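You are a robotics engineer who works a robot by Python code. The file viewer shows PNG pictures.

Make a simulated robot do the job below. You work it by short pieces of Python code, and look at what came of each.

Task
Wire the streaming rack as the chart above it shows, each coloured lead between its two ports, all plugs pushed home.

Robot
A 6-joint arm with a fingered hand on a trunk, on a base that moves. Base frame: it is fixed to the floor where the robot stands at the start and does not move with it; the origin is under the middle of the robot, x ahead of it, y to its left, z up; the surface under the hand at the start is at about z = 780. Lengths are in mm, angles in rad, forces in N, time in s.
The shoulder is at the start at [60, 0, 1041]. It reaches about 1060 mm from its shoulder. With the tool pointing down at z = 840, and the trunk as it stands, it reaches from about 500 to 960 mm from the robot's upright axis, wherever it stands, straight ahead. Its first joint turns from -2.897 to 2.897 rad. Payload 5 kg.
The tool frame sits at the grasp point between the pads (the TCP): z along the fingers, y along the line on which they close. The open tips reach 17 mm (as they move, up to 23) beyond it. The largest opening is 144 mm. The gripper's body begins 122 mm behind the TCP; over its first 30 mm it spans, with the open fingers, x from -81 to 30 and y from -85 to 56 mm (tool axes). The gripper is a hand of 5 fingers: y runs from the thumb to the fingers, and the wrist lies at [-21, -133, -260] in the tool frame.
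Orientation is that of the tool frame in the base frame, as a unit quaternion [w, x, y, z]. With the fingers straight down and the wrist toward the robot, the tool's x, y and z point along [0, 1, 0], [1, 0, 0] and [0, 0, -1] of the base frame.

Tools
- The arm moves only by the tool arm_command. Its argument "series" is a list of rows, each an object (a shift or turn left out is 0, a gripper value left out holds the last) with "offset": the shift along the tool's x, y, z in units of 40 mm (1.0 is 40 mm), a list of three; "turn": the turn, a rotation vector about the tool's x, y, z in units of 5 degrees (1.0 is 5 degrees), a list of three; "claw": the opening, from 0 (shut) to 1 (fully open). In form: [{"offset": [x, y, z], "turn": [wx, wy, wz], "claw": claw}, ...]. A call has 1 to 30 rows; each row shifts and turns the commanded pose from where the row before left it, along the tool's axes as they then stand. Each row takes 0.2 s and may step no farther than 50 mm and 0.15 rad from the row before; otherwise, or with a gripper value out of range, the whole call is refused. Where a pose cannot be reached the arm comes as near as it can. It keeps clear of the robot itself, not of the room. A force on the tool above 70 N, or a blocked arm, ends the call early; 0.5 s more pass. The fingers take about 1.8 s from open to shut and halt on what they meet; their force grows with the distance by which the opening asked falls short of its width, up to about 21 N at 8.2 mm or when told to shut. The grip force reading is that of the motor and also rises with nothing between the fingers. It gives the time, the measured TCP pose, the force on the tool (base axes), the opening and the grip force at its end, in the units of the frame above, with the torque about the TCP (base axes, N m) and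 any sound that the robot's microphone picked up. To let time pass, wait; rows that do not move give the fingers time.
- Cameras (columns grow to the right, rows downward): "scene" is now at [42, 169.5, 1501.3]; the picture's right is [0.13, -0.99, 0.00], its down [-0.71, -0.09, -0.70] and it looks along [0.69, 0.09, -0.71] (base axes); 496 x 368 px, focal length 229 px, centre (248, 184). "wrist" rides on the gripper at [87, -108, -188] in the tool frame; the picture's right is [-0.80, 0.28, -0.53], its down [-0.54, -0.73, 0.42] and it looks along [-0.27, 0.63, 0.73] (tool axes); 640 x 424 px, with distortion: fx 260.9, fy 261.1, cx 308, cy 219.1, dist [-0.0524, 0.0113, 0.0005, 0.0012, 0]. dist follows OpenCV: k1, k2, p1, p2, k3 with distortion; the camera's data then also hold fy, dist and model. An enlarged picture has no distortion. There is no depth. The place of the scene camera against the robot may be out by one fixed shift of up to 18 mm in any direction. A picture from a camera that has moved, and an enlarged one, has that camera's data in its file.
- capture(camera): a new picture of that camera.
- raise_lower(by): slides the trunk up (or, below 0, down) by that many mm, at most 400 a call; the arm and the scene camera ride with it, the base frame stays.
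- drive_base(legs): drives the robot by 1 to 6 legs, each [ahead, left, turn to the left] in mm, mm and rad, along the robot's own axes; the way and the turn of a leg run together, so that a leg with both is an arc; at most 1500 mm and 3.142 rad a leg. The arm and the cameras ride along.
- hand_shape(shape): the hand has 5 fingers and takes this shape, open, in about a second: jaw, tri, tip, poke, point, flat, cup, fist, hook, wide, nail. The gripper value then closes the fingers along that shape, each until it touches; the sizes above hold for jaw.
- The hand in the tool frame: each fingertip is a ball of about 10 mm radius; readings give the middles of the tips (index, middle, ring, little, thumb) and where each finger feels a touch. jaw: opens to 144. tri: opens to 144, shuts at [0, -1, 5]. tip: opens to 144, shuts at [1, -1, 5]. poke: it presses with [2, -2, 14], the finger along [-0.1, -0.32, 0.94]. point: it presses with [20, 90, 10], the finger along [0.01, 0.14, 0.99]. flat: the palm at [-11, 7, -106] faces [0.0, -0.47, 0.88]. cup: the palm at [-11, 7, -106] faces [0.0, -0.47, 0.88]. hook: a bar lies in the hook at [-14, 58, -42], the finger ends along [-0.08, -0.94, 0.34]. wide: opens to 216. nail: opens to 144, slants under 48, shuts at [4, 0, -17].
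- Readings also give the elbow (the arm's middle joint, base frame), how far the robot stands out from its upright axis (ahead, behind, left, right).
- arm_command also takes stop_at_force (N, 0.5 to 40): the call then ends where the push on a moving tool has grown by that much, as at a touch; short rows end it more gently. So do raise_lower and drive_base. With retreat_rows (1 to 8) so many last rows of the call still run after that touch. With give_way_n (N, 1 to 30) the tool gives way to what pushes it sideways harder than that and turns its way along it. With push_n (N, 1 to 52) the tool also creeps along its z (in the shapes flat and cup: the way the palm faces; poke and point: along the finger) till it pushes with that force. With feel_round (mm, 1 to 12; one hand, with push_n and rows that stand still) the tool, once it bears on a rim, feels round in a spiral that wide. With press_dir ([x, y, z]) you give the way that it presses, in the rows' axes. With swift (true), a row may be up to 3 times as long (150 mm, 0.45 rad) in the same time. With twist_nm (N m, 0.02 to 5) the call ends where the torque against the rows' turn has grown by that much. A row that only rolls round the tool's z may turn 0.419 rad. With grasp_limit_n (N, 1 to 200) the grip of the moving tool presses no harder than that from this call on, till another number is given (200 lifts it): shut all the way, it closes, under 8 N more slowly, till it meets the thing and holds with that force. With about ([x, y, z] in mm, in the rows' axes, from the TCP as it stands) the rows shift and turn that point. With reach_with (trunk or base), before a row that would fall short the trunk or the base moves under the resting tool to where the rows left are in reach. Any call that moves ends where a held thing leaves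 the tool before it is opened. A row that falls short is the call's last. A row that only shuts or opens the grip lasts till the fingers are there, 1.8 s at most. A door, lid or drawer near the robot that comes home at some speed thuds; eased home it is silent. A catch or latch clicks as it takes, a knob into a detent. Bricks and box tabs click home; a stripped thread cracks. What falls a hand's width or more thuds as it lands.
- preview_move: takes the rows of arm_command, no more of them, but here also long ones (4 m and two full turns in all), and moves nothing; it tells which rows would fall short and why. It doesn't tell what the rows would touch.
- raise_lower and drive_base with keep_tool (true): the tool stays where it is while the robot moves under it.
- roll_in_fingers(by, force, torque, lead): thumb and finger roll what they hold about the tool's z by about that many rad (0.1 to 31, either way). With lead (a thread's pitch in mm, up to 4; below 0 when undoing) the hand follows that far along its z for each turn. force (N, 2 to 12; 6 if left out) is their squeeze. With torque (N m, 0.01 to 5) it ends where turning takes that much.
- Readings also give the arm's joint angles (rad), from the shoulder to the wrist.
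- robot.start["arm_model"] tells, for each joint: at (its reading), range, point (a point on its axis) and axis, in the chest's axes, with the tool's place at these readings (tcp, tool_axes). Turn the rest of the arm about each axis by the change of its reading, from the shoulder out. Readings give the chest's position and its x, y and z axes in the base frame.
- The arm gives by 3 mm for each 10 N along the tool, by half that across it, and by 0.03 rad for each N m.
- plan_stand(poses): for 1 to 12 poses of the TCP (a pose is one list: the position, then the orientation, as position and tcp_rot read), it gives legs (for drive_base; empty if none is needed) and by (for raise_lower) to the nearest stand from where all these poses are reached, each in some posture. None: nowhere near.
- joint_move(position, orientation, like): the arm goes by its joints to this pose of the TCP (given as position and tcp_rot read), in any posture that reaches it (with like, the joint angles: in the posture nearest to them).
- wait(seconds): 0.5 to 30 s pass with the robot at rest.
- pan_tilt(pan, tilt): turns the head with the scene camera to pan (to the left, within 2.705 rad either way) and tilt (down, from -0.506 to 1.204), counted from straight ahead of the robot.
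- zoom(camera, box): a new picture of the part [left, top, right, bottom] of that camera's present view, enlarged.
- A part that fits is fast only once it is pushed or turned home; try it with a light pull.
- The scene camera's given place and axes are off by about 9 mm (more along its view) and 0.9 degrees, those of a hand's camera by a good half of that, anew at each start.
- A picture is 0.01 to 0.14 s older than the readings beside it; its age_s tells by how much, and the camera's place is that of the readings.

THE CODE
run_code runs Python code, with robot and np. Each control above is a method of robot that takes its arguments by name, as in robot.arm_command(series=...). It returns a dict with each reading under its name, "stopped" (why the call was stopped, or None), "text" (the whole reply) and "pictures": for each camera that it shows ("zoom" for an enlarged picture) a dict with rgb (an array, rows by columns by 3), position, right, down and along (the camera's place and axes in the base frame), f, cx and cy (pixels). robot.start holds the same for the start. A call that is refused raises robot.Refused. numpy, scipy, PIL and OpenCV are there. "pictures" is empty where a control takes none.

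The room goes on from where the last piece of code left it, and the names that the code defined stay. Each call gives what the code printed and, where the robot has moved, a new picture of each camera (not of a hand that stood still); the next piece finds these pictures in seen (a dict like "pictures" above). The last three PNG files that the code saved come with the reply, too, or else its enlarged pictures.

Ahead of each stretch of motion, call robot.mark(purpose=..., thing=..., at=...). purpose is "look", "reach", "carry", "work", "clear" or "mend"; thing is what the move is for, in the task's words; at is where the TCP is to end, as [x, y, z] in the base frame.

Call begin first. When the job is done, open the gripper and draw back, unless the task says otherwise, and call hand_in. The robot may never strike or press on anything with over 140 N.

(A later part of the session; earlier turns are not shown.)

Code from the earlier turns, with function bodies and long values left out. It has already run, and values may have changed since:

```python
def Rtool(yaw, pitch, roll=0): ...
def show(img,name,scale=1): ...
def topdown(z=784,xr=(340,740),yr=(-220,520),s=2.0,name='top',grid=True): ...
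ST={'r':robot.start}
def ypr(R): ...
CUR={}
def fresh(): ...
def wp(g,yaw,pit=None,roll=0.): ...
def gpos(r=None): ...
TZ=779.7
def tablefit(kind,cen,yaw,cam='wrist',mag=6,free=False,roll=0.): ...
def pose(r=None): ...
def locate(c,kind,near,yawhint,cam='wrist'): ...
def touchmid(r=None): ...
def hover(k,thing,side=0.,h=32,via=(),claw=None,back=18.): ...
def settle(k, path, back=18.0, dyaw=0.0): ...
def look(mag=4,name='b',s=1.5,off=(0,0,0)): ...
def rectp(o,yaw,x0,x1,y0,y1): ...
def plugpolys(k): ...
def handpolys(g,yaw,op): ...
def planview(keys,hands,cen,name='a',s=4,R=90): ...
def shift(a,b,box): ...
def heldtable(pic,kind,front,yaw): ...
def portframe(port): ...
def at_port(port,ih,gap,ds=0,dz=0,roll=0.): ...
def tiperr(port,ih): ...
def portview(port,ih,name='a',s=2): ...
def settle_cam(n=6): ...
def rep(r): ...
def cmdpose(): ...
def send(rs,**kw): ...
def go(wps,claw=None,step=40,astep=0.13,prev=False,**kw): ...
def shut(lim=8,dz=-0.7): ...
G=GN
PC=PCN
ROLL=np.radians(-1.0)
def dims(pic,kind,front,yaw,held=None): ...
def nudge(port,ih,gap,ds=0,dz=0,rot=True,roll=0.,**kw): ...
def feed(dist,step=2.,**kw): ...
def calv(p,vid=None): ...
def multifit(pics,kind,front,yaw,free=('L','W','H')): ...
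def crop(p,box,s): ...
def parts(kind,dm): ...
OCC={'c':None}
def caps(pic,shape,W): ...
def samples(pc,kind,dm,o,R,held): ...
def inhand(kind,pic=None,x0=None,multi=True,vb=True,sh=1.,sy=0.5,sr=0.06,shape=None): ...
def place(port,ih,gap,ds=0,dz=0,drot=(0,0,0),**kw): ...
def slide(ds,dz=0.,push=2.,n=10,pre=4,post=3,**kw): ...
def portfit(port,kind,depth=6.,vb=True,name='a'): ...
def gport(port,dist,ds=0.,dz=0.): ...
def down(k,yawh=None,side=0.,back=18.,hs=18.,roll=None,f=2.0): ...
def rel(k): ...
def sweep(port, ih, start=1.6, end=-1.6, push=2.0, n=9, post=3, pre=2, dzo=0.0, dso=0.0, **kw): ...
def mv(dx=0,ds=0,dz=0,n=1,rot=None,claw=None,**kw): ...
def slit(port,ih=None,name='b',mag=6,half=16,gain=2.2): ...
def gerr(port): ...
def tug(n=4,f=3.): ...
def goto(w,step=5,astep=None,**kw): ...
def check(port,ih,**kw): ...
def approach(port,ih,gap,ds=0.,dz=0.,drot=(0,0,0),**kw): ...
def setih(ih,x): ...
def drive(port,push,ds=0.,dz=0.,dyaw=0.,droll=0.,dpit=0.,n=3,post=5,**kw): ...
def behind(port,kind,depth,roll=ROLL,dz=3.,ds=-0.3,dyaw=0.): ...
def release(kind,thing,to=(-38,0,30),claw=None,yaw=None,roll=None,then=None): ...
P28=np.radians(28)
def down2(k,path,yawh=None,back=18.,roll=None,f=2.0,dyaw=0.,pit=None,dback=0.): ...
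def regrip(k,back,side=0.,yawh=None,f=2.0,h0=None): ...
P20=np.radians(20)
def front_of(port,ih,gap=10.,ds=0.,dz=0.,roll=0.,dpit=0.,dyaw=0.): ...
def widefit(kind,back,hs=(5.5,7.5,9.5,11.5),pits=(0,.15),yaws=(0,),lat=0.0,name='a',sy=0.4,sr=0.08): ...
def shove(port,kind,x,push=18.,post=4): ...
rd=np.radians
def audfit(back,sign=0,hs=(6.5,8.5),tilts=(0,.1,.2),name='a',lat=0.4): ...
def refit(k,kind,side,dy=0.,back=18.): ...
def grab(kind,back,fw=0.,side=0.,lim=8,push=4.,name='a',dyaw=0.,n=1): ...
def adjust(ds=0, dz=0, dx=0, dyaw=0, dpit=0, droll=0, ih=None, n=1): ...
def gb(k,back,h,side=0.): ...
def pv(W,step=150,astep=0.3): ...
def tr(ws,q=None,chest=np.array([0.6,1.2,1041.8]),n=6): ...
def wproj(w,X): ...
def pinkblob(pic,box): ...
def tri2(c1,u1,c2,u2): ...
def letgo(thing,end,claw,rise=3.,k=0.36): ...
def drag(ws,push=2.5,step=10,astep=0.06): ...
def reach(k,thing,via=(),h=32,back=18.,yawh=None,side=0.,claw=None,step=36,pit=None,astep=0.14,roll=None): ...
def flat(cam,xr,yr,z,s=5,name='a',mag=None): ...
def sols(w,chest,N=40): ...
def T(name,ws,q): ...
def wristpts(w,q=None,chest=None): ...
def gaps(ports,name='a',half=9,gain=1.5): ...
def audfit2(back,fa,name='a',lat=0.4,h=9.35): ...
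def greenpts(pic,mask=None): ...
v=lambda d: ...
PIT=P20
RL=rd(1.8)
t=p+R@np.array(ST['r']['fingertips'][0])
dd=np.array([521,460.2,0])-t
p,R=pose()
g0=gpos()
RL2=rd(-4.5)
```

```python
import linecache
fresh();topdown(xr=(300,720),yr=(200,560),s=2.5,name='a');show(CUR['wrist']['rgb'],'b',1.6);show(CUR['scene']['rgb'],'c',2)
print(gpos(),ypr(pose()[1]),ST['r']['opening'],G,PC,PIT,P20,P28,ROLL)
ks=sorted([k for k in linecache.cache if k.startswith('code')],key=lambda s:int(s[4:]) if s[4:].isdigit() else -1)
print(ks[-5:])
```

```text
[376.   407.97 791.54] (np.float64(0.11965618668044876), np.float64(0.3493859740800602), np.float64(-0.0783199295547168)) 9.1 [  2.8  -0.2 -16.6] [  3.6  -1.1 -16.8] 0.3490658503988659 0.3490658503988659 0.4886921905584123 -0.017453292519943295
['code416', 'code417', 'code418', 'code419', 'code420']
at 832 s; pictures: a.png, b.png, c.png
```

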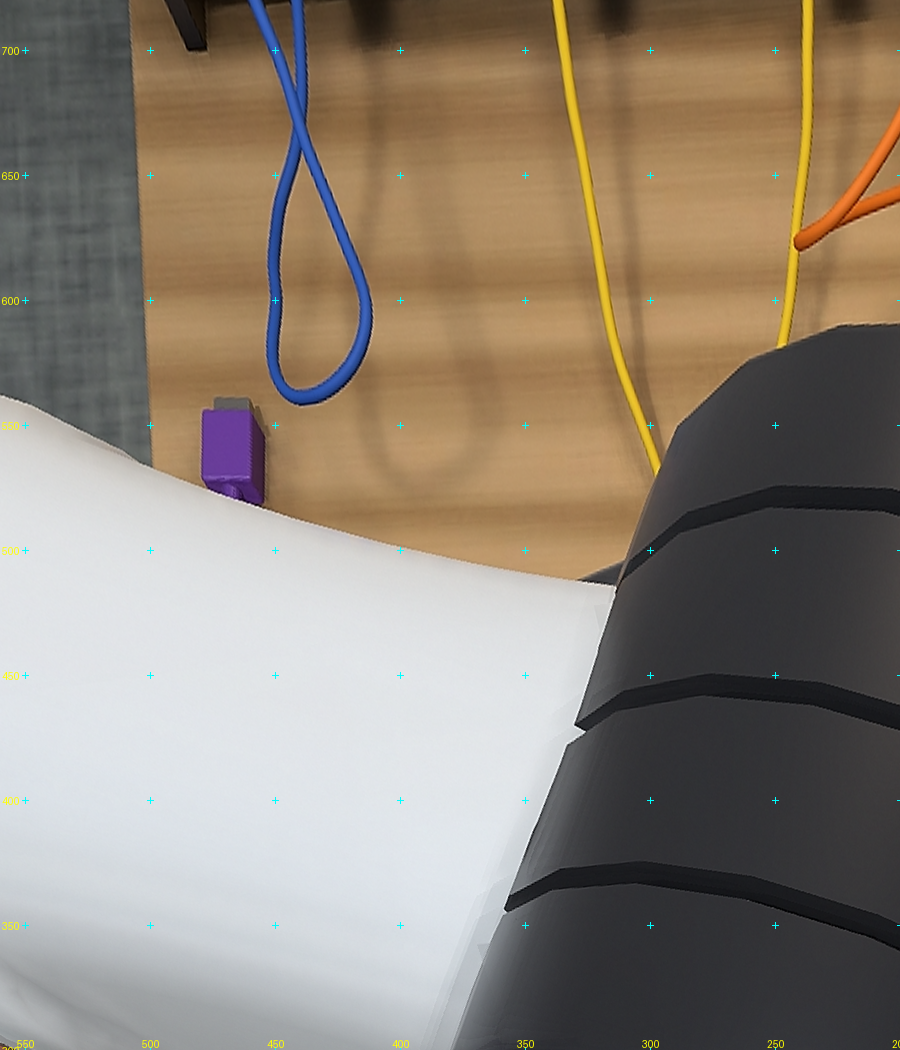

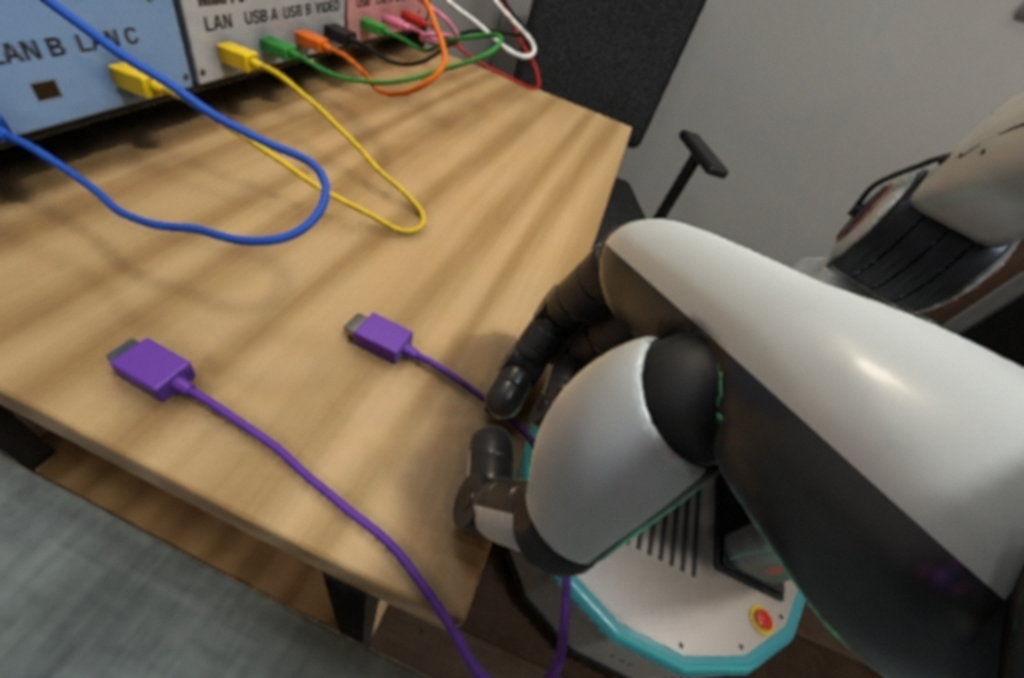

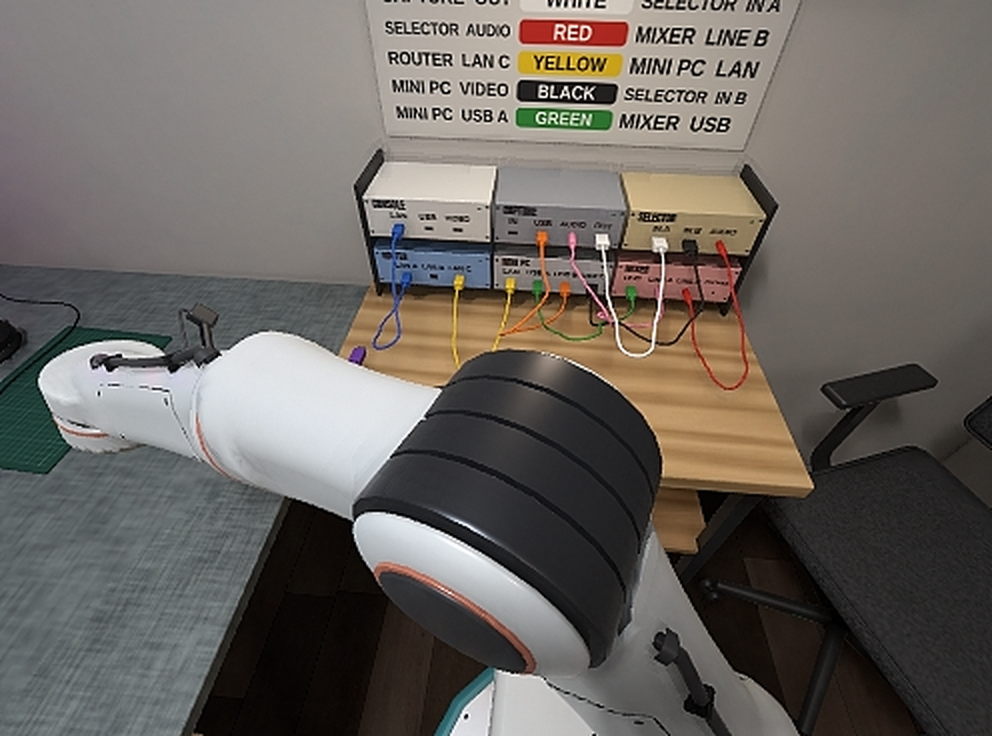

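```python
ks=sorted([k for k in linecache.cache if k.startswith('code') and k[4:].isdigit()],key=lambda s:int(s[4:]))
out=[]
for k in ks[-75:-2]:
    s=''.join(linecache.cache[k][2])
    if any(t in s for t in ('grab(','reach(','down2(','front_of(','letgo(','drive(')): out.append('#### '+k+'\n'+s)
print('\n'.join(out)[-14000:])
OCC['c']=None
k2=tablefit('hdmi',(456,385),0.0);k1=tablefit('hdmi',(537,464),0.0)
show(np.hstack([np.array(k2['im']),np.array(k1['im'])]),'a',1.0)
```

```text
#### code353
w=front_of(port,ih,gap=17,dyaw=-rd(3.0),dpit=rd(2.2),roll=-rd(0.8))
go([w],step=14,astep=0.06)
ih=check(port,ih);slit(port,gain=1.6,half=22)
pc=cal(CUR['wrist']);print(R.T@(pc['position']-o))

#### code355
robot.mark(purpose='work',thing='white plug into capture OUT',at=[float(x) for x in pose()[0]+dirv(RK['yaw'])*10])
r=drive(port,4,ds=0.6,dz=-0.4,post=7)
tiperr(port,ih);x=portfit(port,'hdmi',3.)

#### code356
r=drive(port,17,n=1,post=8,grasp_limit_n=200)
x=portfit(port,'hdmi',8.)

#### code357
r=drive(port,17,ds=1.0,dz=-0.7,n=2,post=3)
x=portfit(port,'hdmi',9.)

#### code358
g0,a=letgo('white plug',[660,75,965],28,rise=4.)
Rr=Rp(RK['yaw']);PIT=P28
go([wp(g0+Rr@[-3,0,14],a[0],a[1],a[2]),wp(g0+Rr@[-35,-8,34],-0.05,rd(24),ROLL)],step=16,claw=28)
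robot.mark(purpose='reach',thing='white lead, second end',at=[500.,-110.,775.])
go([wp([580,20,955],-0.4,rd(26),ROLL),wp([500,-70,885],-0.9,PIT,ROLL)],step=30,claw=30.5)
fresh();flat('wrist',(380,680),(-220,120),TZ+4,s=3.0,name='b');topdown(xr=(340,740),yr=(-260,240),s=2.2,name='a')

#### code361
r=down2(k,[(-1,22),(-4,18.7),(-12,17.8),(-20,17.2),(-24,15.5)],yawh=k['yaw']-0.06,back=20.,dyaw=-0.03,pit=PIT,roll=RL,dback=1.5,f=2.2)
k=refit(k,'hdmi',5.,dy=0.1,back=23.);show(CUR['wrist']['rgb'],'b',1.6)

#### code367
ST['cmd']=None
ih=grab('hdmi',23.5,fw=1.2,side=0.3,dyaw=-0.025,lim=12,push=3,n=1)
print(ST['r']['stands out'])

#### code369
port='sel_a';ST['cmd']=None;g0=gpos();a=ypr(pose()[1])
w=front_of(port,ih,gap=14,dyaw=-ih['x'][3])
robot.mark(purpose='carry',thing='white lead to selector IN A',at=[float(x) for x in w[0]])
go([wp(g0+[0,0,12],a[0],PIT,RL),wp(g0+[-2,3,40],-1.95,PIT,RL)],step=12,astep=0.1)
print(ST['r']['stands out'])
fresh();show(CUR['wrist']['rgb'],'b',1.6)

#### code371
w=front_of(port,ih,gap=12,dyaw=-rd(5.8),dpit=rd(1.2),roll=-rd(2.0))
go([w],step=15,astep=0.06)
ih=check(port,ih);slit(port,gain=1.6,half=20)

#### code373
robot.mark(purpose='work',thing='white plug into selector IN A',at=[float(x) for x in pose()[0]+dirv(RK['yaw'])*11])
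r=drive(port,4,ds=0.7,dz=-0.1,post=7)
tiperr(port,ih);x=portfit(port,'hdmi',3.)

#### code374
r=drive(port,10,n=1,post=6,grasp_limit_n=16)
x=portfit(port,'hdmi',6.)

#### code375
r=drive(port,17,ds=0.7,dz=-1.1,n=2,post=7,grasp_limit_n=200)
x=portfit(port,'hdmi',8.)

#### code376
r=drive(port,18,ds=0.4,dz=-1.5,n=3,post=3)
x=portfit(port,'hdmi',7.)

#### code377
r=drive(port,18,ds=0.0,dz=-0.5,n=1,post=5)
x=portfit(port,'hdmi',8.5)

#### code379
r=drive(port,18,ds=1.6,dz=0.0,n=3,post=3)
print(ST['r']['torque']);x=portfit(port,'hdmi',8.5)

#### code380
r=drive(port,19,ds=0.2,dz=0.3,n=1,post=6)
print(ST['r']['torque']);x=portfit(port,'hdmi',9.)

#### code382
g0,a=letgo('white plug',[655,-10,975],25,rise=5.)
Rr=Rp(RK['yaw']);PIT=rd(24)
go([wp(g0+Rr@[-4,0,14],a[0],a[1],a[2]),wp(g0+Rr@[-40,-4,36],-0.1,PIT,ROLL)],step=16,claw=25)
robot.mark(purpose='reach',thing='pink lead, free end',at=[472.,-50.,775.])
go([wp([560,-20,965],-0.5,PIT,ROLL),wp([480,-40,900],-1.15,PIT,ROLL)],step=30,claw=22.5)
fresh();show(CUR['wrist']['rgb'],'b',1.6);topdown(xr=(340,740),yr=(-260,240),s=2.2,name='a')
p=zoomat('scene',[570,30,830],5);show(p['rgb'],'c',2)

#### code385
PIT=rd(22);OCC['c']=None
k=tablefit('aud',(474,-53),-1.83,cam='scene')
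k=reach(k,'pink lead, free end',via=[wp([472,-44,850],-1.55,PIT,ROLL)],h=30,back=21.,yawh=k['yaw']-0.03,step=22,astep=0.12)
print(ST['r']['stands out']);show(CUR['wrist']['rgb'],'b',1.6)

#### code386
k['yaw']=-1.885
r=down2(k,[(0,24),(0,19)],yawh=-1.89,back=21.,pit=PIT,f=2.0)
k=refit(k,'aud',0.,dy=0.,back=21.)

#### code387
ST['cmd']=None
ih=grab('aud',21.5,fw=-2.5,side=0.3,lim=10,push=3)
ih=audfit(21.5,hs=(7.,9.),tilts=(0.,.08),name='b')

#### code388
port='cap_aud';ih=setih(ih,[-21.5,0.3,8.5,0.03,0.0,0]);ST['cmd']=None;g0=gpos()
w=front_of(port,ih,gap=12,roll=rd(-2))
robot.mark(purpose='carry',thing='pink lead to capture AUDIO',at=[float(x) for x in w[0]])
go([wp(g0+[0,0,20],-1.85,PIT,ROLL)],step=8,grasp_limit_n=11)
go([wp([474,0,860],-1.4,PIT,ROLL),wp([484,70,892],-0.85,PIT,ROLL)],step=18,astep=0.11)
fresh();show(CUR['wrist']['rgb'],'b',1.6);p=zoomat('scene',[560,40,830],4);show(p['rgb'],'c',2);look(5,'a',1.2)

#### code390
w=front_of(port,ih,gap=22,dyaw=-rd(2.5),dpit=rd(-5),roll=rd(-1.5))
go([wp(gport(port,80,1,17),-0.01,rd(19),rd(-2)),w],step=14,astep=0.06)
ih=audfit(21.1,hs=(9.4,),tilts=(0.1,.25,.4),name='a');tiperr(port,ih);slit(port,gain=1.6,half=12)
p=zoomat('scene',[600,70,850],4);show(p['rgb'],'c',2)

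#### code395
robot.mark(purpose='work',thing='pink plug into capture AUDIO',at=[float(x) for x in pose()[0]+dirv(RK['yaw'])*18])
r=drive(port,3,ds=-0.4,dz=0.4,n=1,post=9)
fresh();gerr(port);ih2=audfit2(21.5,0.7);e=tiperr(port,ih2)

#### code396
r=drive(port,5,ds=0.3,dz=-0.2,n=1,post=6,grasp_limit_n=13)
fresh();gerr(port);x=portfit(port,'aud',4.)

#### code397
r=drive(port,11,ds=0.,dz=-0.4,droll=rd(-1.0),n=2,post=4,grasp_limit_n=14)
fresh();gerr(port);x=portfit(port,'aud',9.);print(ST['r']['torque'])

#### code398
r=drive(port,15,dz=-0.3,n=1,post=6,grasp_limit_n=200)
fresh();gerr(port);x=portfit(port,'aud',13.);print(ST['r']['torque'])

#### code399
r=drive(port,16,ds=-0.9,dz=0.,droll=rd(-1.0),n=2,post=3)
fresh();gerr(port);x=portfit(port,'aud',13.5);print(ST['r']['torque'])

#### code400
g0,a=letgo('pink plug',[660,140,975],19,rise=4.)
Rr=Rp(RK['yaw']);PIT=P28
go([wp(g0+Rr@[-4,0,13],a[0],a[1],a[2]),wp(g0+Rr@[-22,3,34],0.0,rd(21),ROLL)],step=14,claw=19)
gaps(['cap_aud','cap_out','pc_vid','pc_b','pc_a','mx_usb'])
topdown(xr=(340,740),yr=(0,520),s=2.2,name='b')

#### code402
yh=k['yaw']-0.05
via=[wp([570,195,962],-0.35,rd(25),ROLL),wp([492,222,885],-0.75,PIT,ROLL),wp([508,200,828],yh,PIT,ROLL)]
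pv(via+[wp(gb(k,21,28),yh,PIT,ROLL),wp(gb(k,21,10),yh,PIT,ROLL)],step=30,astep=0.14)
k=reach(k,'orange lead, free end',via=via,h=28,back=21.,yawh=yh,step=28,astep=0.12)
print(ST['r']['stands out']);show(CUR['wrist']['rgb'],'b',1.6)

#### code403
r=down2(k,[(0,20)],yawh=k['yaw']-0.04,back=21.5,pit=PIT,f=2.0)
k=refit(k,'usb',0.,dy=0.04,back=21.5);d=gpos()-k['front']
if gpos()[2]-TZ<12.8:
    ST['cmd']=None
    ih=grab('usb',21.5,fw=float(-d@dirv(k['yaw'])-21.5),side=float(-d@left(k['yaw'])),lim=10,push=4)

#### code404
port='cap_usb';ST['cmd']=None;g0=gpos()
w=front_of(port,ih,gap=12,dyaw=-ih['x'][3],dpit=rd(-1.5),roll=rd(-0.5))
robot.mark(purpose='carry',thing='orange lead to capture USB',at=[float(x) for x in w[0]])
go([wp(g0+[-4,4,16],-0.85,PIT,ROLL)],step=8,grasp_limit_n=12)
go([wp([505,192,850],-0.65,PIT,ROLL),wp([535,198,915],-0.3,PIT,ROLL),wp([625,186,943],0.0,PIT,ROLL),w],step=22,astep=0.11)
ih=check(port,ih);slit(port,gain=1.6,half=18);show(CUR['wrist']['rgb'],'c',1.6)

#### code406
robot.mark(purpose='work',thing='orange plug into capture USB',at=[float(x) for x in pose()[0]+dirv(RK['yaw'])*11])
r=drive(port,4,ds=0.1,dz=0.1,n=1,post=7)
fresh();gerr(port);x=portfit(port,'usb',3.)

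#### code407
r=drive(port,11,ds=0.0,dz=0.0,n=1,post=5,grasp_limit_n=17)
fresh();gerr(port);x=portfit(port,'usb',6.);print(ST['r']['torque'])

#### code408
r=drive(port,13,ds=1.0,dz=1.0,n=2,post=4,grasp_limit_n=200)
fresh();gerr(port);x=portfit(port,'usb',6.);print(ST['r']['torque'])

#### code409
r=drive(port,15,ds=0.2,dz=0.3,n=1,post=4)
fresh();gerr(port);x=portfit(port,'usb',7.5);print(ST['r']['torque'])

hdmi front [469.96 386.97 785.45] yaw -0.006 pitch -0.2 roll 0.1 good 0.92
hdmi front [547.25 465.65 785.84] yaw -0.014 pitch -0.5 roll 0.1 good 0.97
at 832 s; pictures: a.png
```

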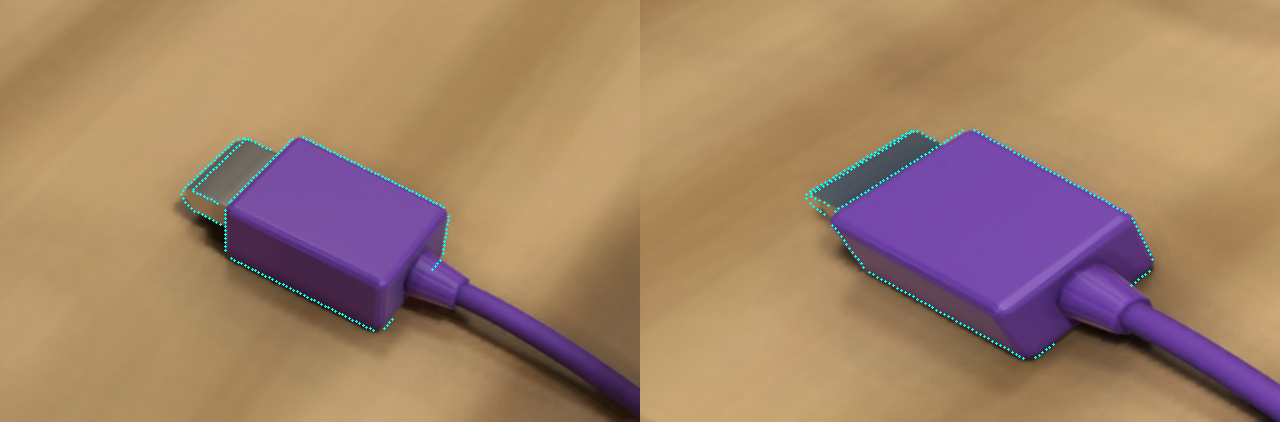

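```python
print('RL',np.degrees(RL))
ST['cmd']=None;g0=gpos();a=ypr(pose()[1]);PIT=rd(25);k=k2
k=reach(k,'purple lead, first end',via=[wp(g0+[0,0,12],a[0],a[1],a[2]),wp(g0+[14,-4,32],0.06,rd(22),rd(-3))],h=29,back=23.,yawh=k['yaw']-0.08,step=20,astep=0.08,pit=PIT,roll=ROLL)
print(ST['r']['stands out']);show(CUR['wrist']['rgb'],'b',1.6)
```

```text
RL 1.8
t 833.7 G [446.7 386.9 808.5] yaw -0.085 pitch 25.0 roll -1.0 F [0.4, 0.0, 0.5] open 28.3 grip 0.1  (1) err [-0.3 -0.2 -0.2]
hdmi front [472.74 382.76 785.71] yaw 0.084 pitch 0.1 roll -0.0 good 0.38
G vs plug: back 25.6 left 6.3 dyaw -0.169
[471.0, 319.0, 598.0, 319.0]
at 834 s; pictures: scene, wrist, a.png, b.png
```

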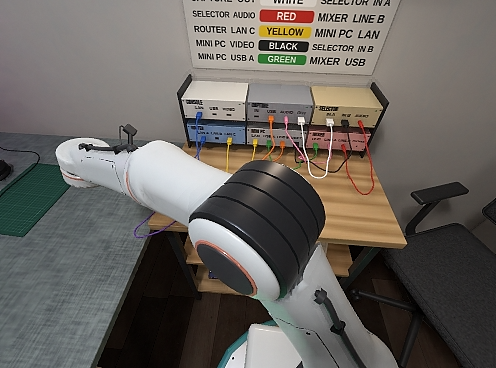

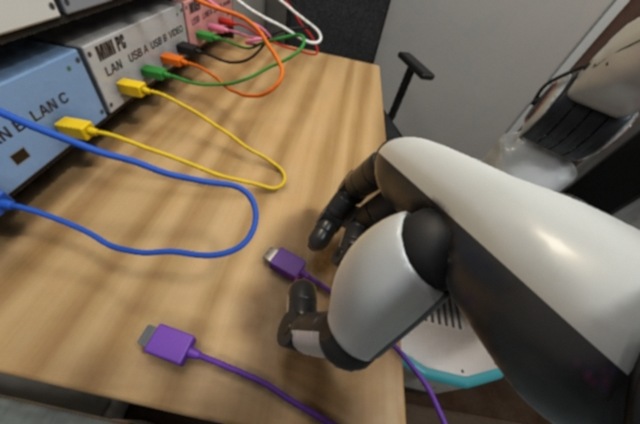

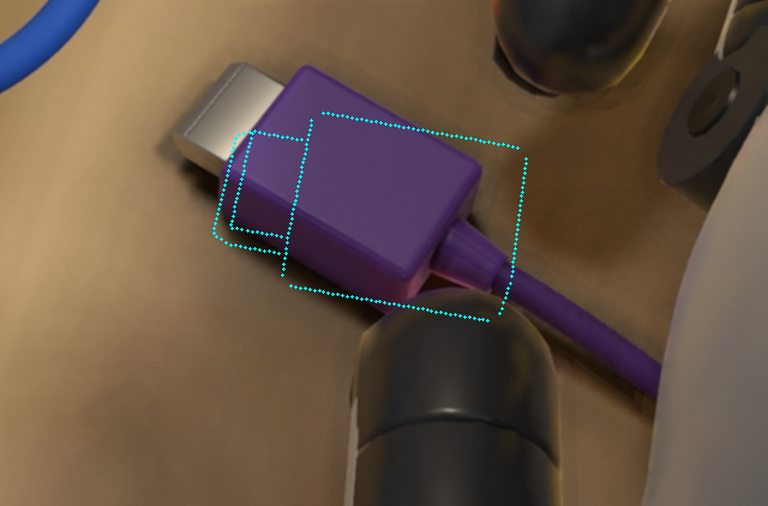

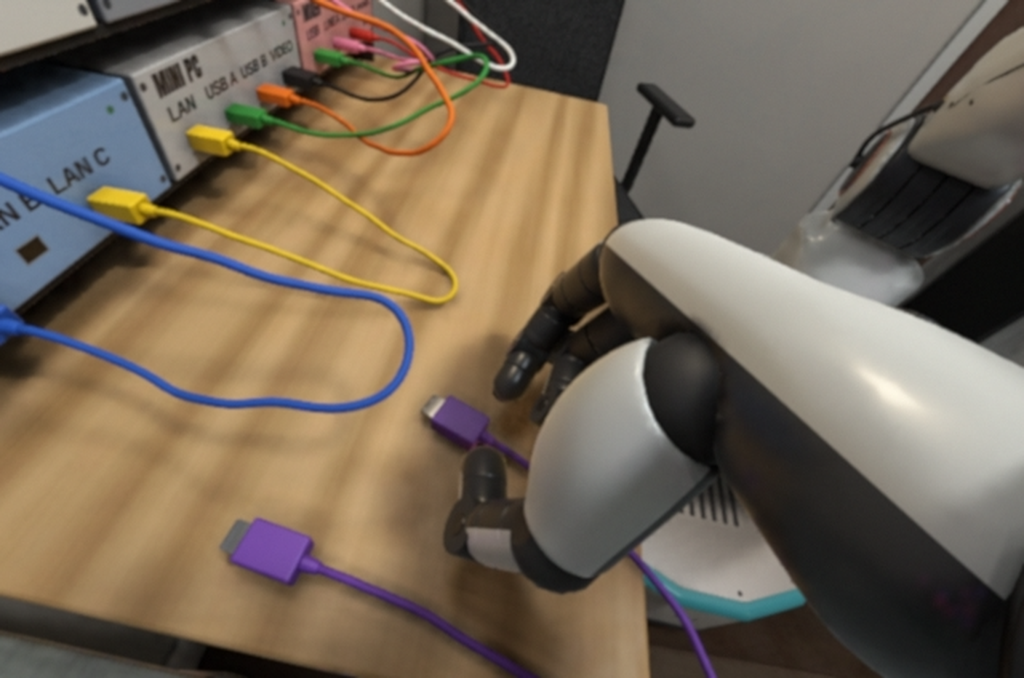

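```python
OCC['c']=None
k=tablefit('hdmi',(463,378),-0.3);rel(k);show(np.array(k['im']),'a',1.2)
```

```text
hdmi front [479.92 375.32 785.75] yaw -0.314 pitch 0.3 roll 0.1 good 0.98
G vs plug: back 35.2 left 0.7 dyaw 0.229
at 834 s; pictures: a.png
```

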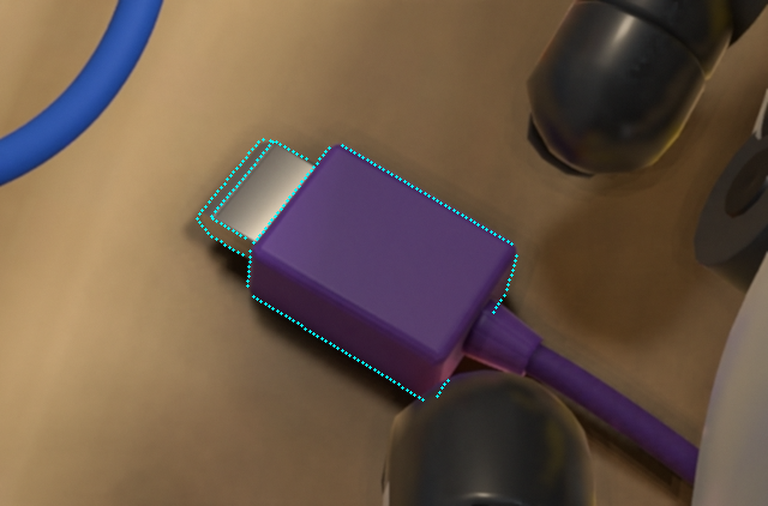

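```python
yh=k['yaw']-0.08
robot.mark(purpose='reach',thing='purple lead, first end',at=[float(x) for x in wp(gb(k,23,11),yh,PIT,ROLL)[0]])
go([wp(gb(k,23,24),yh,PIT,ROLL)],step=8,astep=0.08,claw=30.5)
r=down2(k,[(0,19)],yawh=yh,back=23.,pit=PIT,f=2.0)
k=refit(k,'hdmi',0.,dy=0.08,back=23.);show(CUR['wrist']['rgb'],'b',1.6)
```

```text
t 835.0 G [458.8 381.7 801.4] yaw -0.394 pitch 25.2 roll -1.2 F [0.4, -0.5, 1.0] open 28.2 grip 0.0  (1) err [ 0.8 -0.8 -2.2]
t 836.5 G [459.9 383.  792.2] yaw -0.394 pitch 25.3 roll -1.2 F [0.6, -0.3, -0.1] open 31.0 grip 0.1 STOP (1) err 
   > touch: [-, -, -, -, [-3.8, -30.2, -6.9]]
   > stopped in row 5: the force on the tool changed by as much as was asked
height 12.5
hdmi front [480.4  375.19 785.83] yaw -0.311 pitch -0.1 roll 0.1 good 0.94
G vs plug: back 21.9 left 1.2 dyaw -0.083
at 836 s; pictures: scene, wrist, a.png, b.png
```

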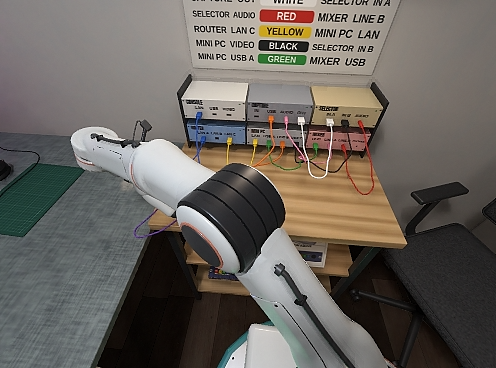

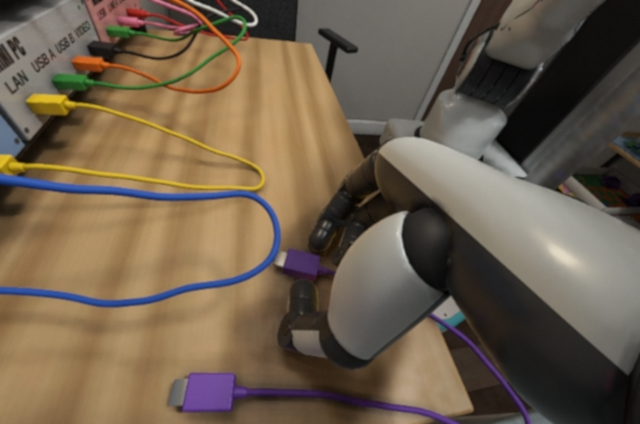

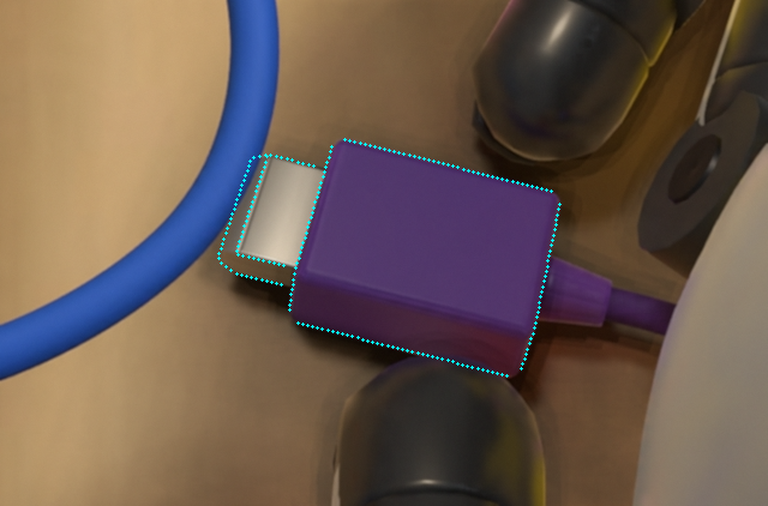

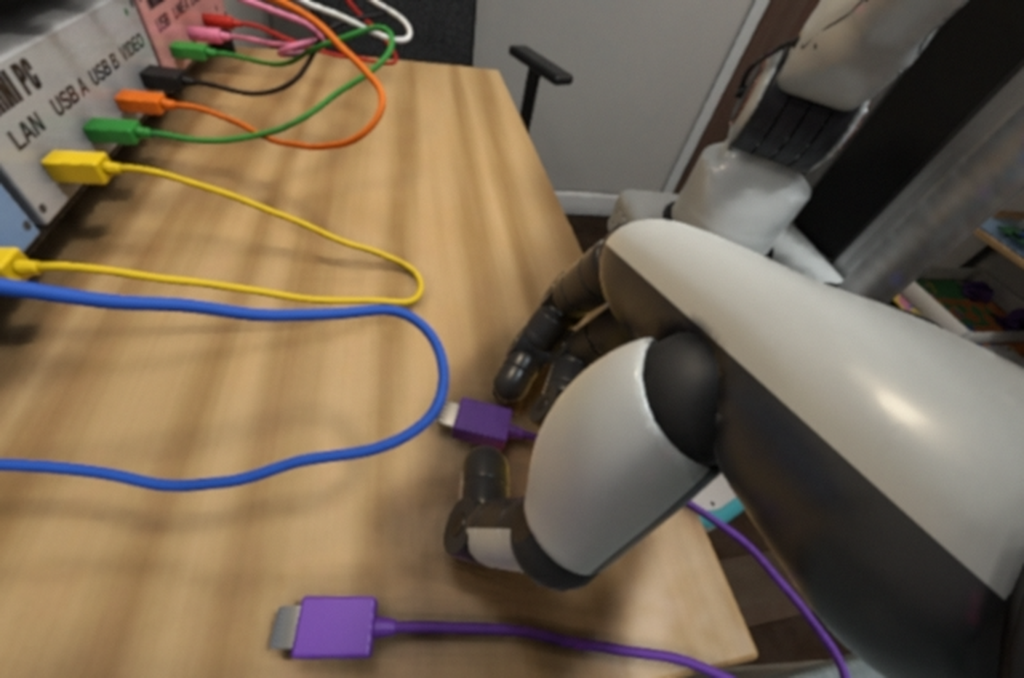

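```python
ST['cmd']=None
ih=grab('hdmi',23.,fw=-0.9,side=-0.9,dyaw=-0.01,lim=12,push=3,n=1)
print(ih['x'])
```

```text
t 838.4 G [458.4 383.1 790.9] yaw -0.402 pitch 24.9 roll -0.8 F [0.1, 0.7, 1.3] open 16.5 grip 5.1  (1) err 
   > mean force: [0.27, 0.41, 1.96]
   > touch: [[4.2, 8.8, -16.5], -, -, -, [3.5, -12.5, -17.2]]
height 11.2 [4.0, 16.6, -16.8] [3.9, -20.6, -19.1]
inhand [-22.55  -0.34   5.16] deg [3.5  1.48 1.49] good 0.94
[-22.55  -0.34   5.16   0.06   0.03   0.03]
at 838 s; pictures: scene, wrist, a.png
```

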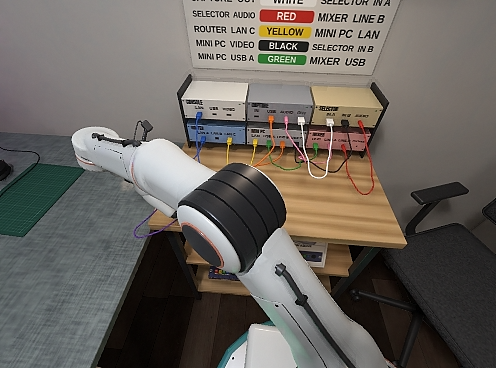

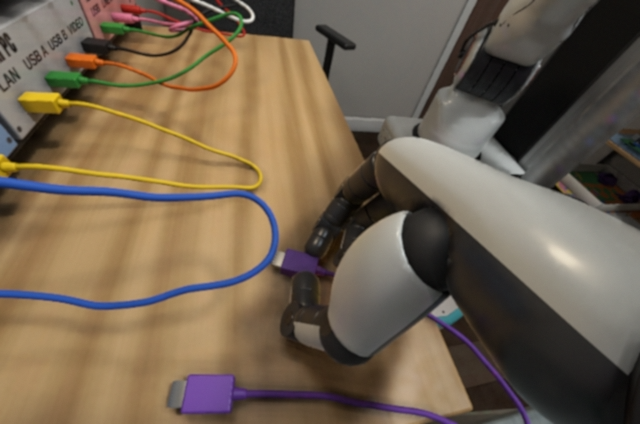

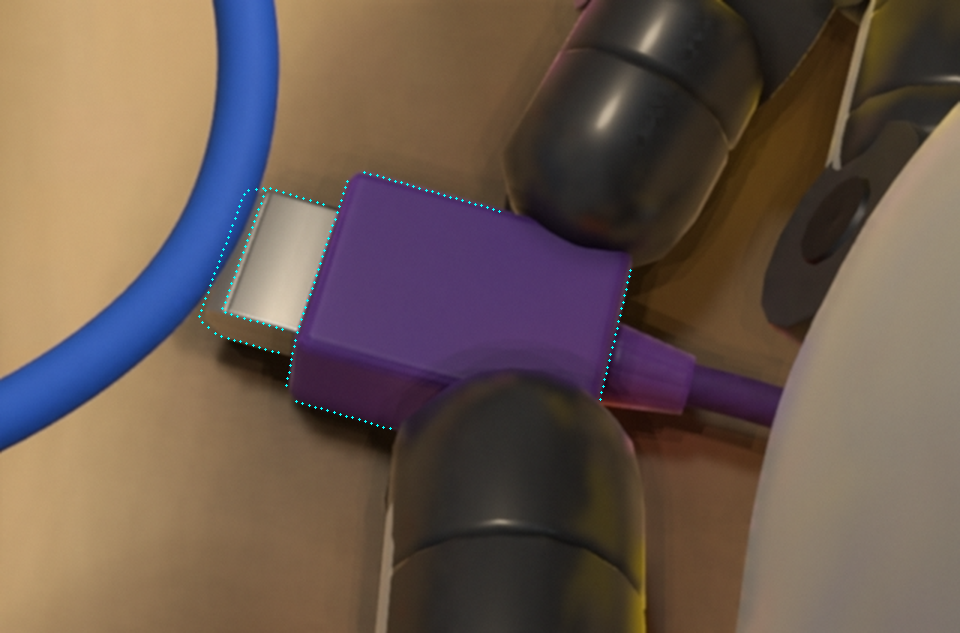

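```python
port='cap_in';ST['cmd']=None;g0=gpos();a=ypr(pose()[1])
w=front_of(port,ih,gap=12,dyaw=-ih['x'][3],dpit=rd(-1.0),roll=rd(-1.5))
robot.mark(purpose='carry',thing='purple lead to capture IN',at=[float(x) for x in w[0]])
go([wp(g0+[-2,0,18],a[0],PIT,ROLL)],step=8,grasp_limit_n=12)
if ST['r']['opening']>14:
    go([wp([446,350,848],-0.35,PIT,ROLL),wp([446,285,900],-0.3,PIT,ROLL)],step=20,astep=0.1)
fresh();show(CUR['wrist']['rgb'],'b',1.6);topdown(xr=(300,720),yr=(200,560),s=2.5,name='a')
```

```text
t 839.6 G [456.5 383.  807.7] yaw -0.402 pitch 25.1 roll -1.4 F [0.4, 0.7, 0.4] open 15.9 grip 5.5  (1) err [ 0.1 -0.2 -1.2]
   > touch: [[4.3, 8.6, -17.5], -, -, -, [4.8, -11.0, -17.9]]
t 842.1 G [448.  285.  899.9] yaw -0.298 pitch 25.1 roll -1.5 F [-0.2, 0.1, 0.4] open 13.9 grip 5.3  (1) err [ 2.  -0.2 -0.1]
   > touch: [[3.9, 9.0, -15.7], -, -, -, [3.4, -11.0, -16.9]]
at 842 s; pictures: scene, wrist, b.png, a.png
```

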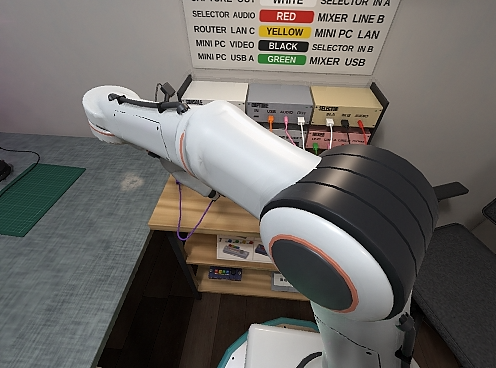

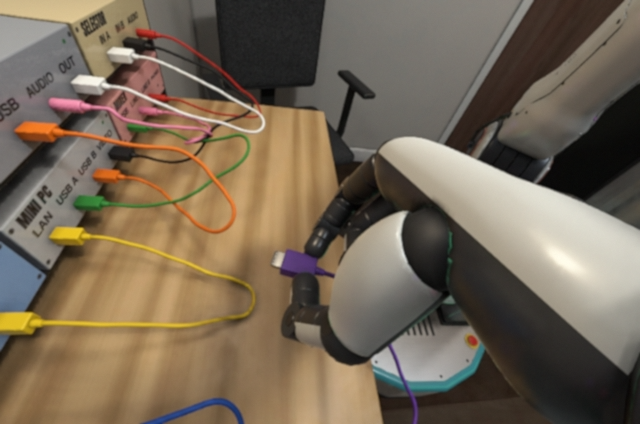

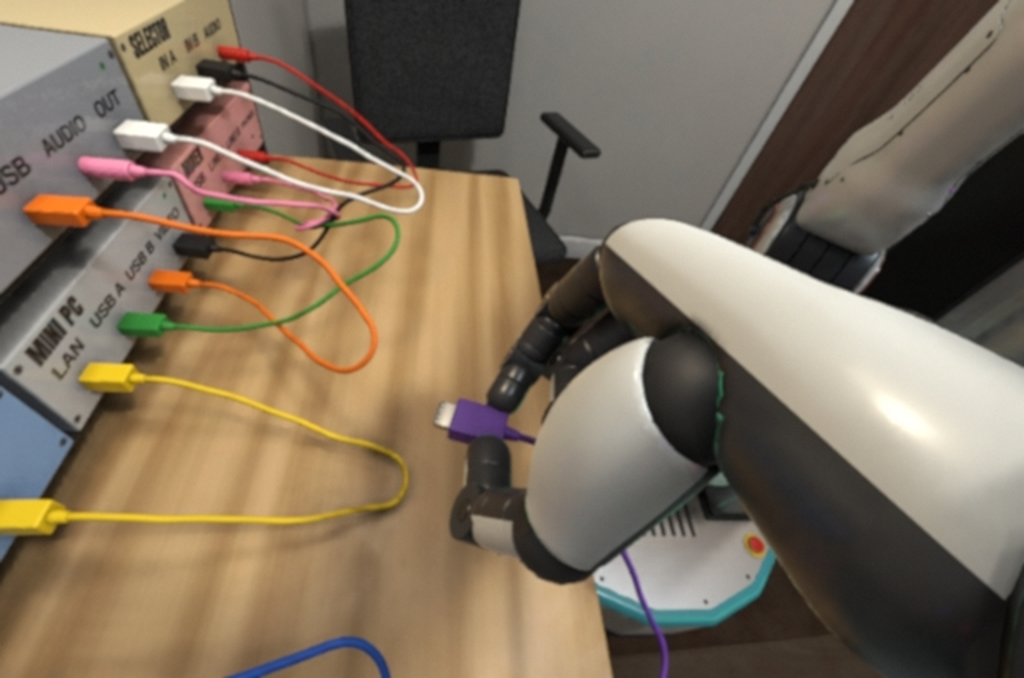

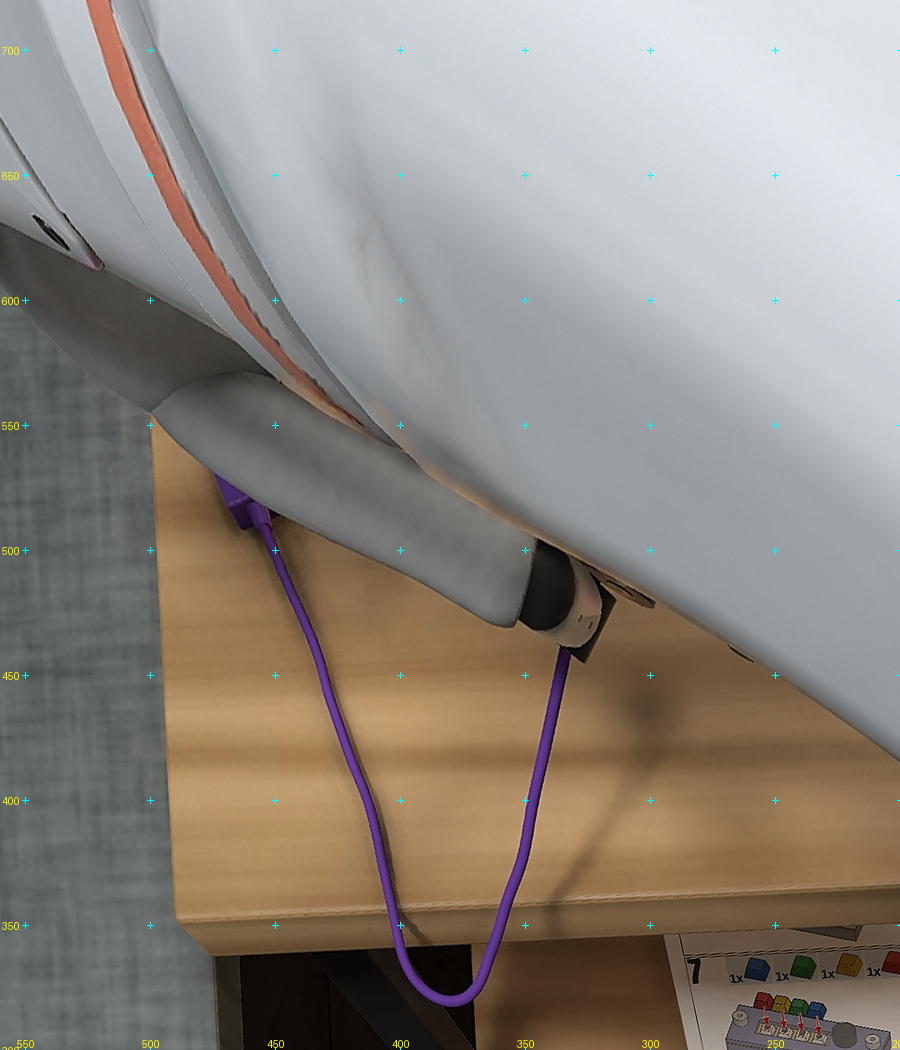

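```python
ih=check(port,ih);print(ST['r']['fingertips'])
```

```text
inhand [-22.81  -0.05   5.66] deg [ 3.55 -0.49  2.04] good 0.98
tip vs port (in, left, up) [-229.32   55.92  -35.61] angles [-16.33  -0.49   0.58]
[[4.4, 16.3, -15.9], [-11.8, -4.1, -82.7], [-35.4, -5.3, -91.9], [-54.3, -7.8, -99.4], [2.2, -20.3, -17.5]]
at 842 s; pictures: a.png
```

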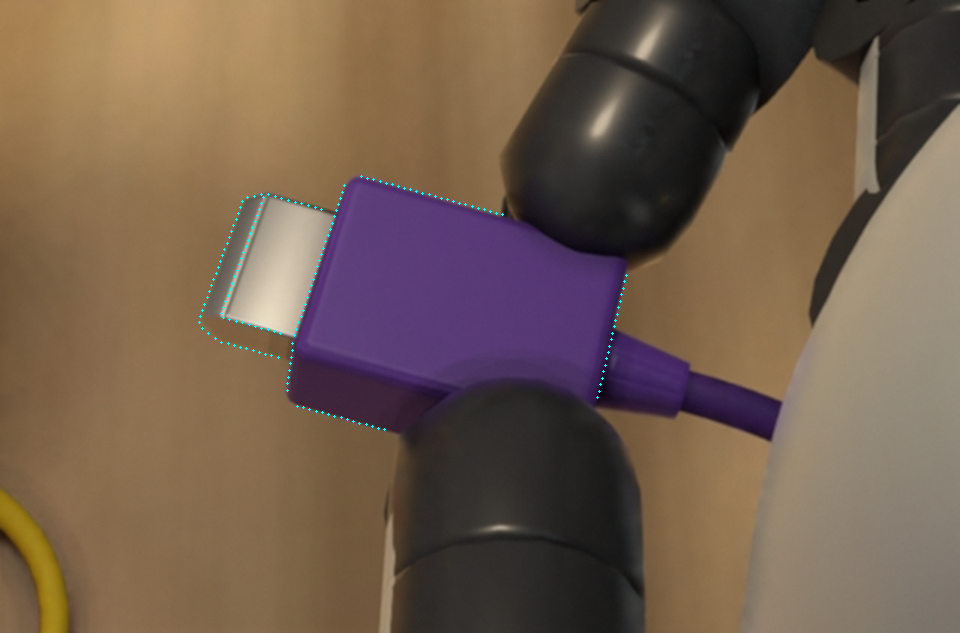

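```python
W=[wp([420,268,945],-0.25,PIT,ROLL),wp([378,245,1005],-0.2,PIT,ROLL)]
pv(W+[wp([350,235,1040],-0.2,PIT,ROLL)],step=30,astep=0.1)
go(W,step=22,astep=0.1)
fresh();show(CUR['wrist']['rgb'],'b',1.6);topdown(xr=(300,720),yr=(200,560),s=2.5,name='a')
```

```text
7 would fall short: row 6, 7 (row 6: joint 5 at its end (1 is at the shoulder); short by 16.0 mm and 0.0 rad; the last pose is in reach with the trunk moved by 50.0 mm; with reach_with the robot looks for a place from which the rows are in reach)
t 844.1 G [ 377.5  245.8 1003. ] yaw -0.200 pitch 25.0 roll -1.1 F [0.4, -1.0, 0.6] open 13.5 grip 5.1  (3) err [-0.5  0.8 -2. ]
   > touch: [[4.3, 8.5, -15.7], -, -, -, [3.6, -11.5, -16.5]]
at 846 s; pictures: scene, wrist, b.png, a.png
```

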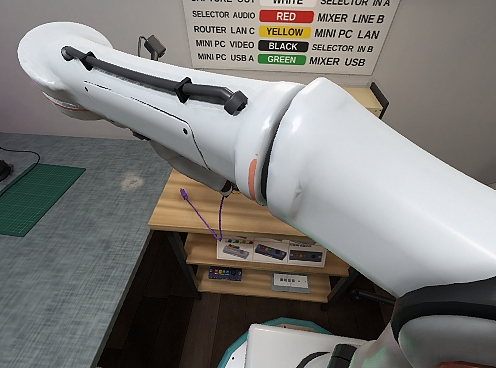

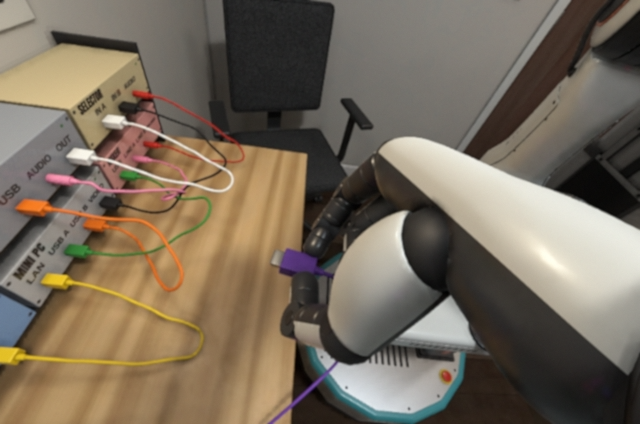

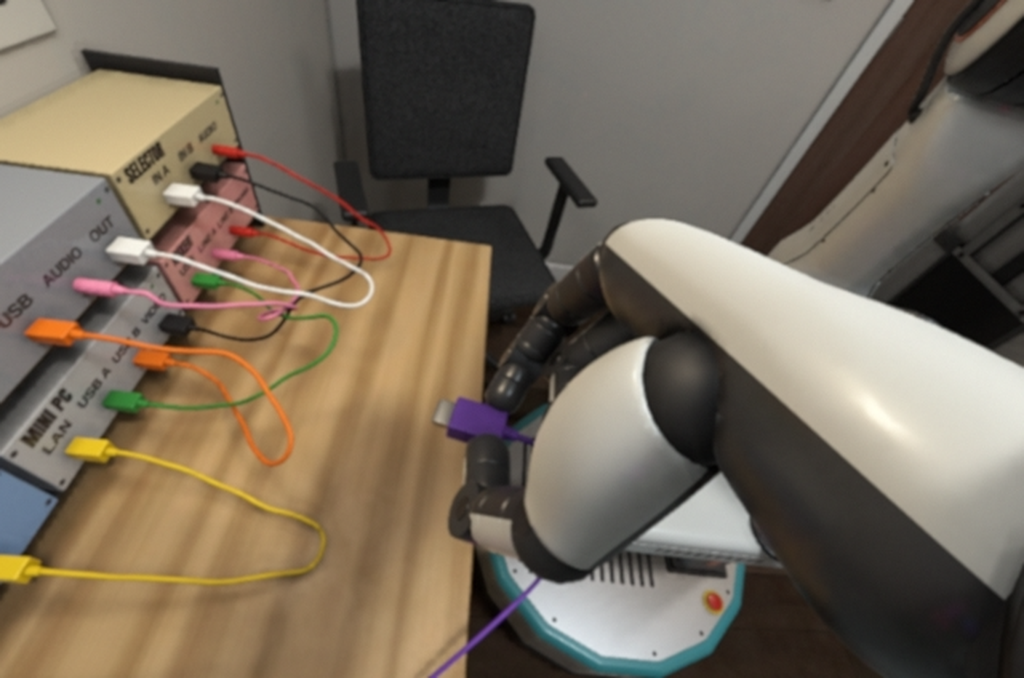

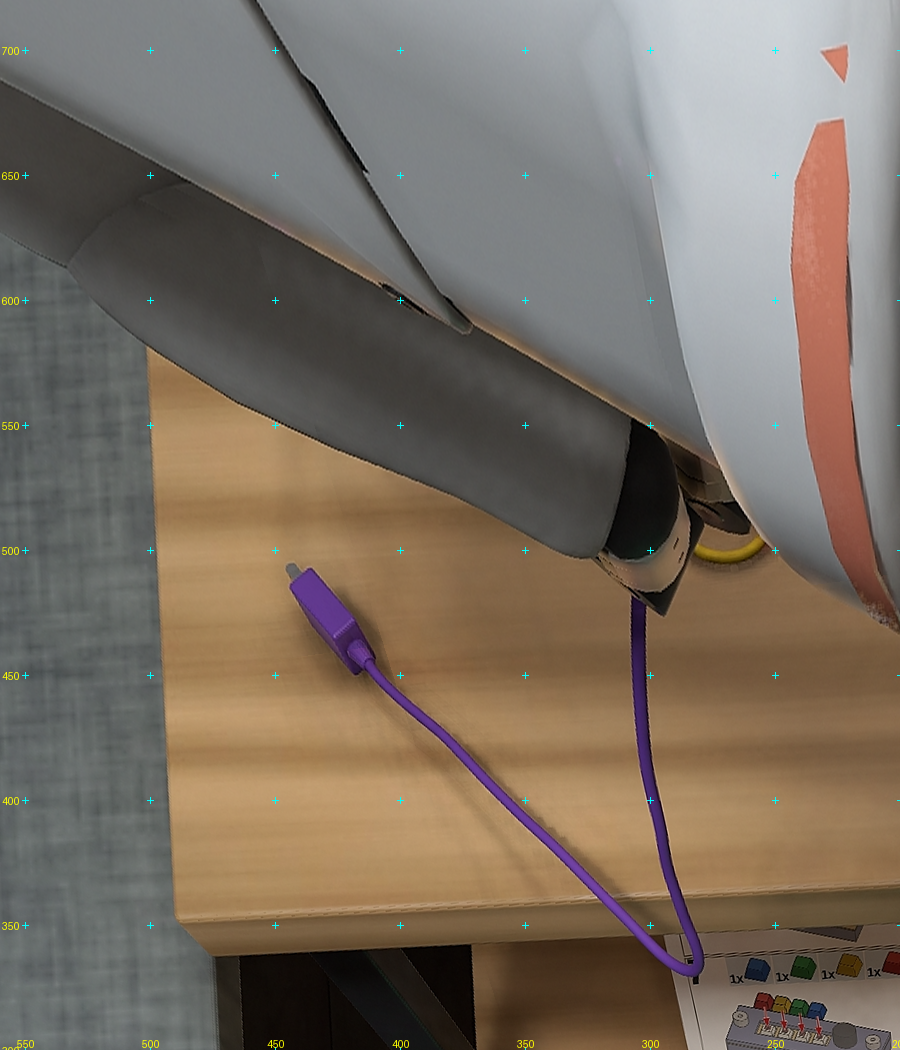

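```python
w=front_of(port,ih,gap=14,dyaw=-ih['x'][3],dpit=rd(0.5),roll=rd(-2.0))
print(w,w[0]+Rtool(*w[1])@G)
W=[wp([440,238,962],-0.15,PIT,ROLL),wp([520,235,944],-0.08,PIT,ROLL),wp([605,232,941],-0.02,PIT,rd(-2)),w]
pv(W,step=30,astep=0.1)
go(W,step=22,astep=0.1)
ih=check(port,ih);slit(port,gain=1.6,half=20);topdown(xr=(300,720),yr=(150,520),s=2.4,name='c')
```

```text
(array([669.78, 228.73, 917.75]), (np.float64(-0.013277799803877069), np.float64(0.44505895925855404), np.float64(-0.05235987755982989))) [665.18 229.84 933.9 ]
12 every row is in reach
t 849.6 G [666.2 230.4 932.9] yaw -0.010 pitch 25.3 roll -3.4 F [0.1, -1.0, -0.5] open 13.1 grip 5.5  (1) err [ 1.   0.4 -1. ]
   > touch: [[4.7, 9.7, -14.5], -, -, -, [3.6, -10.8, -17.3]]
inhand [-23.28  -0.06   6.05] deg [2.26 0.82 2.83] good 1.00
tip vs port (in, left, up) [-12.38  -0.68  -2.09] angles [-1.03  1.01 -0.62]
px/mm 22.53451131491702
at 850 s; pictures: scene, wrist, a.png, b.png, c.png
```

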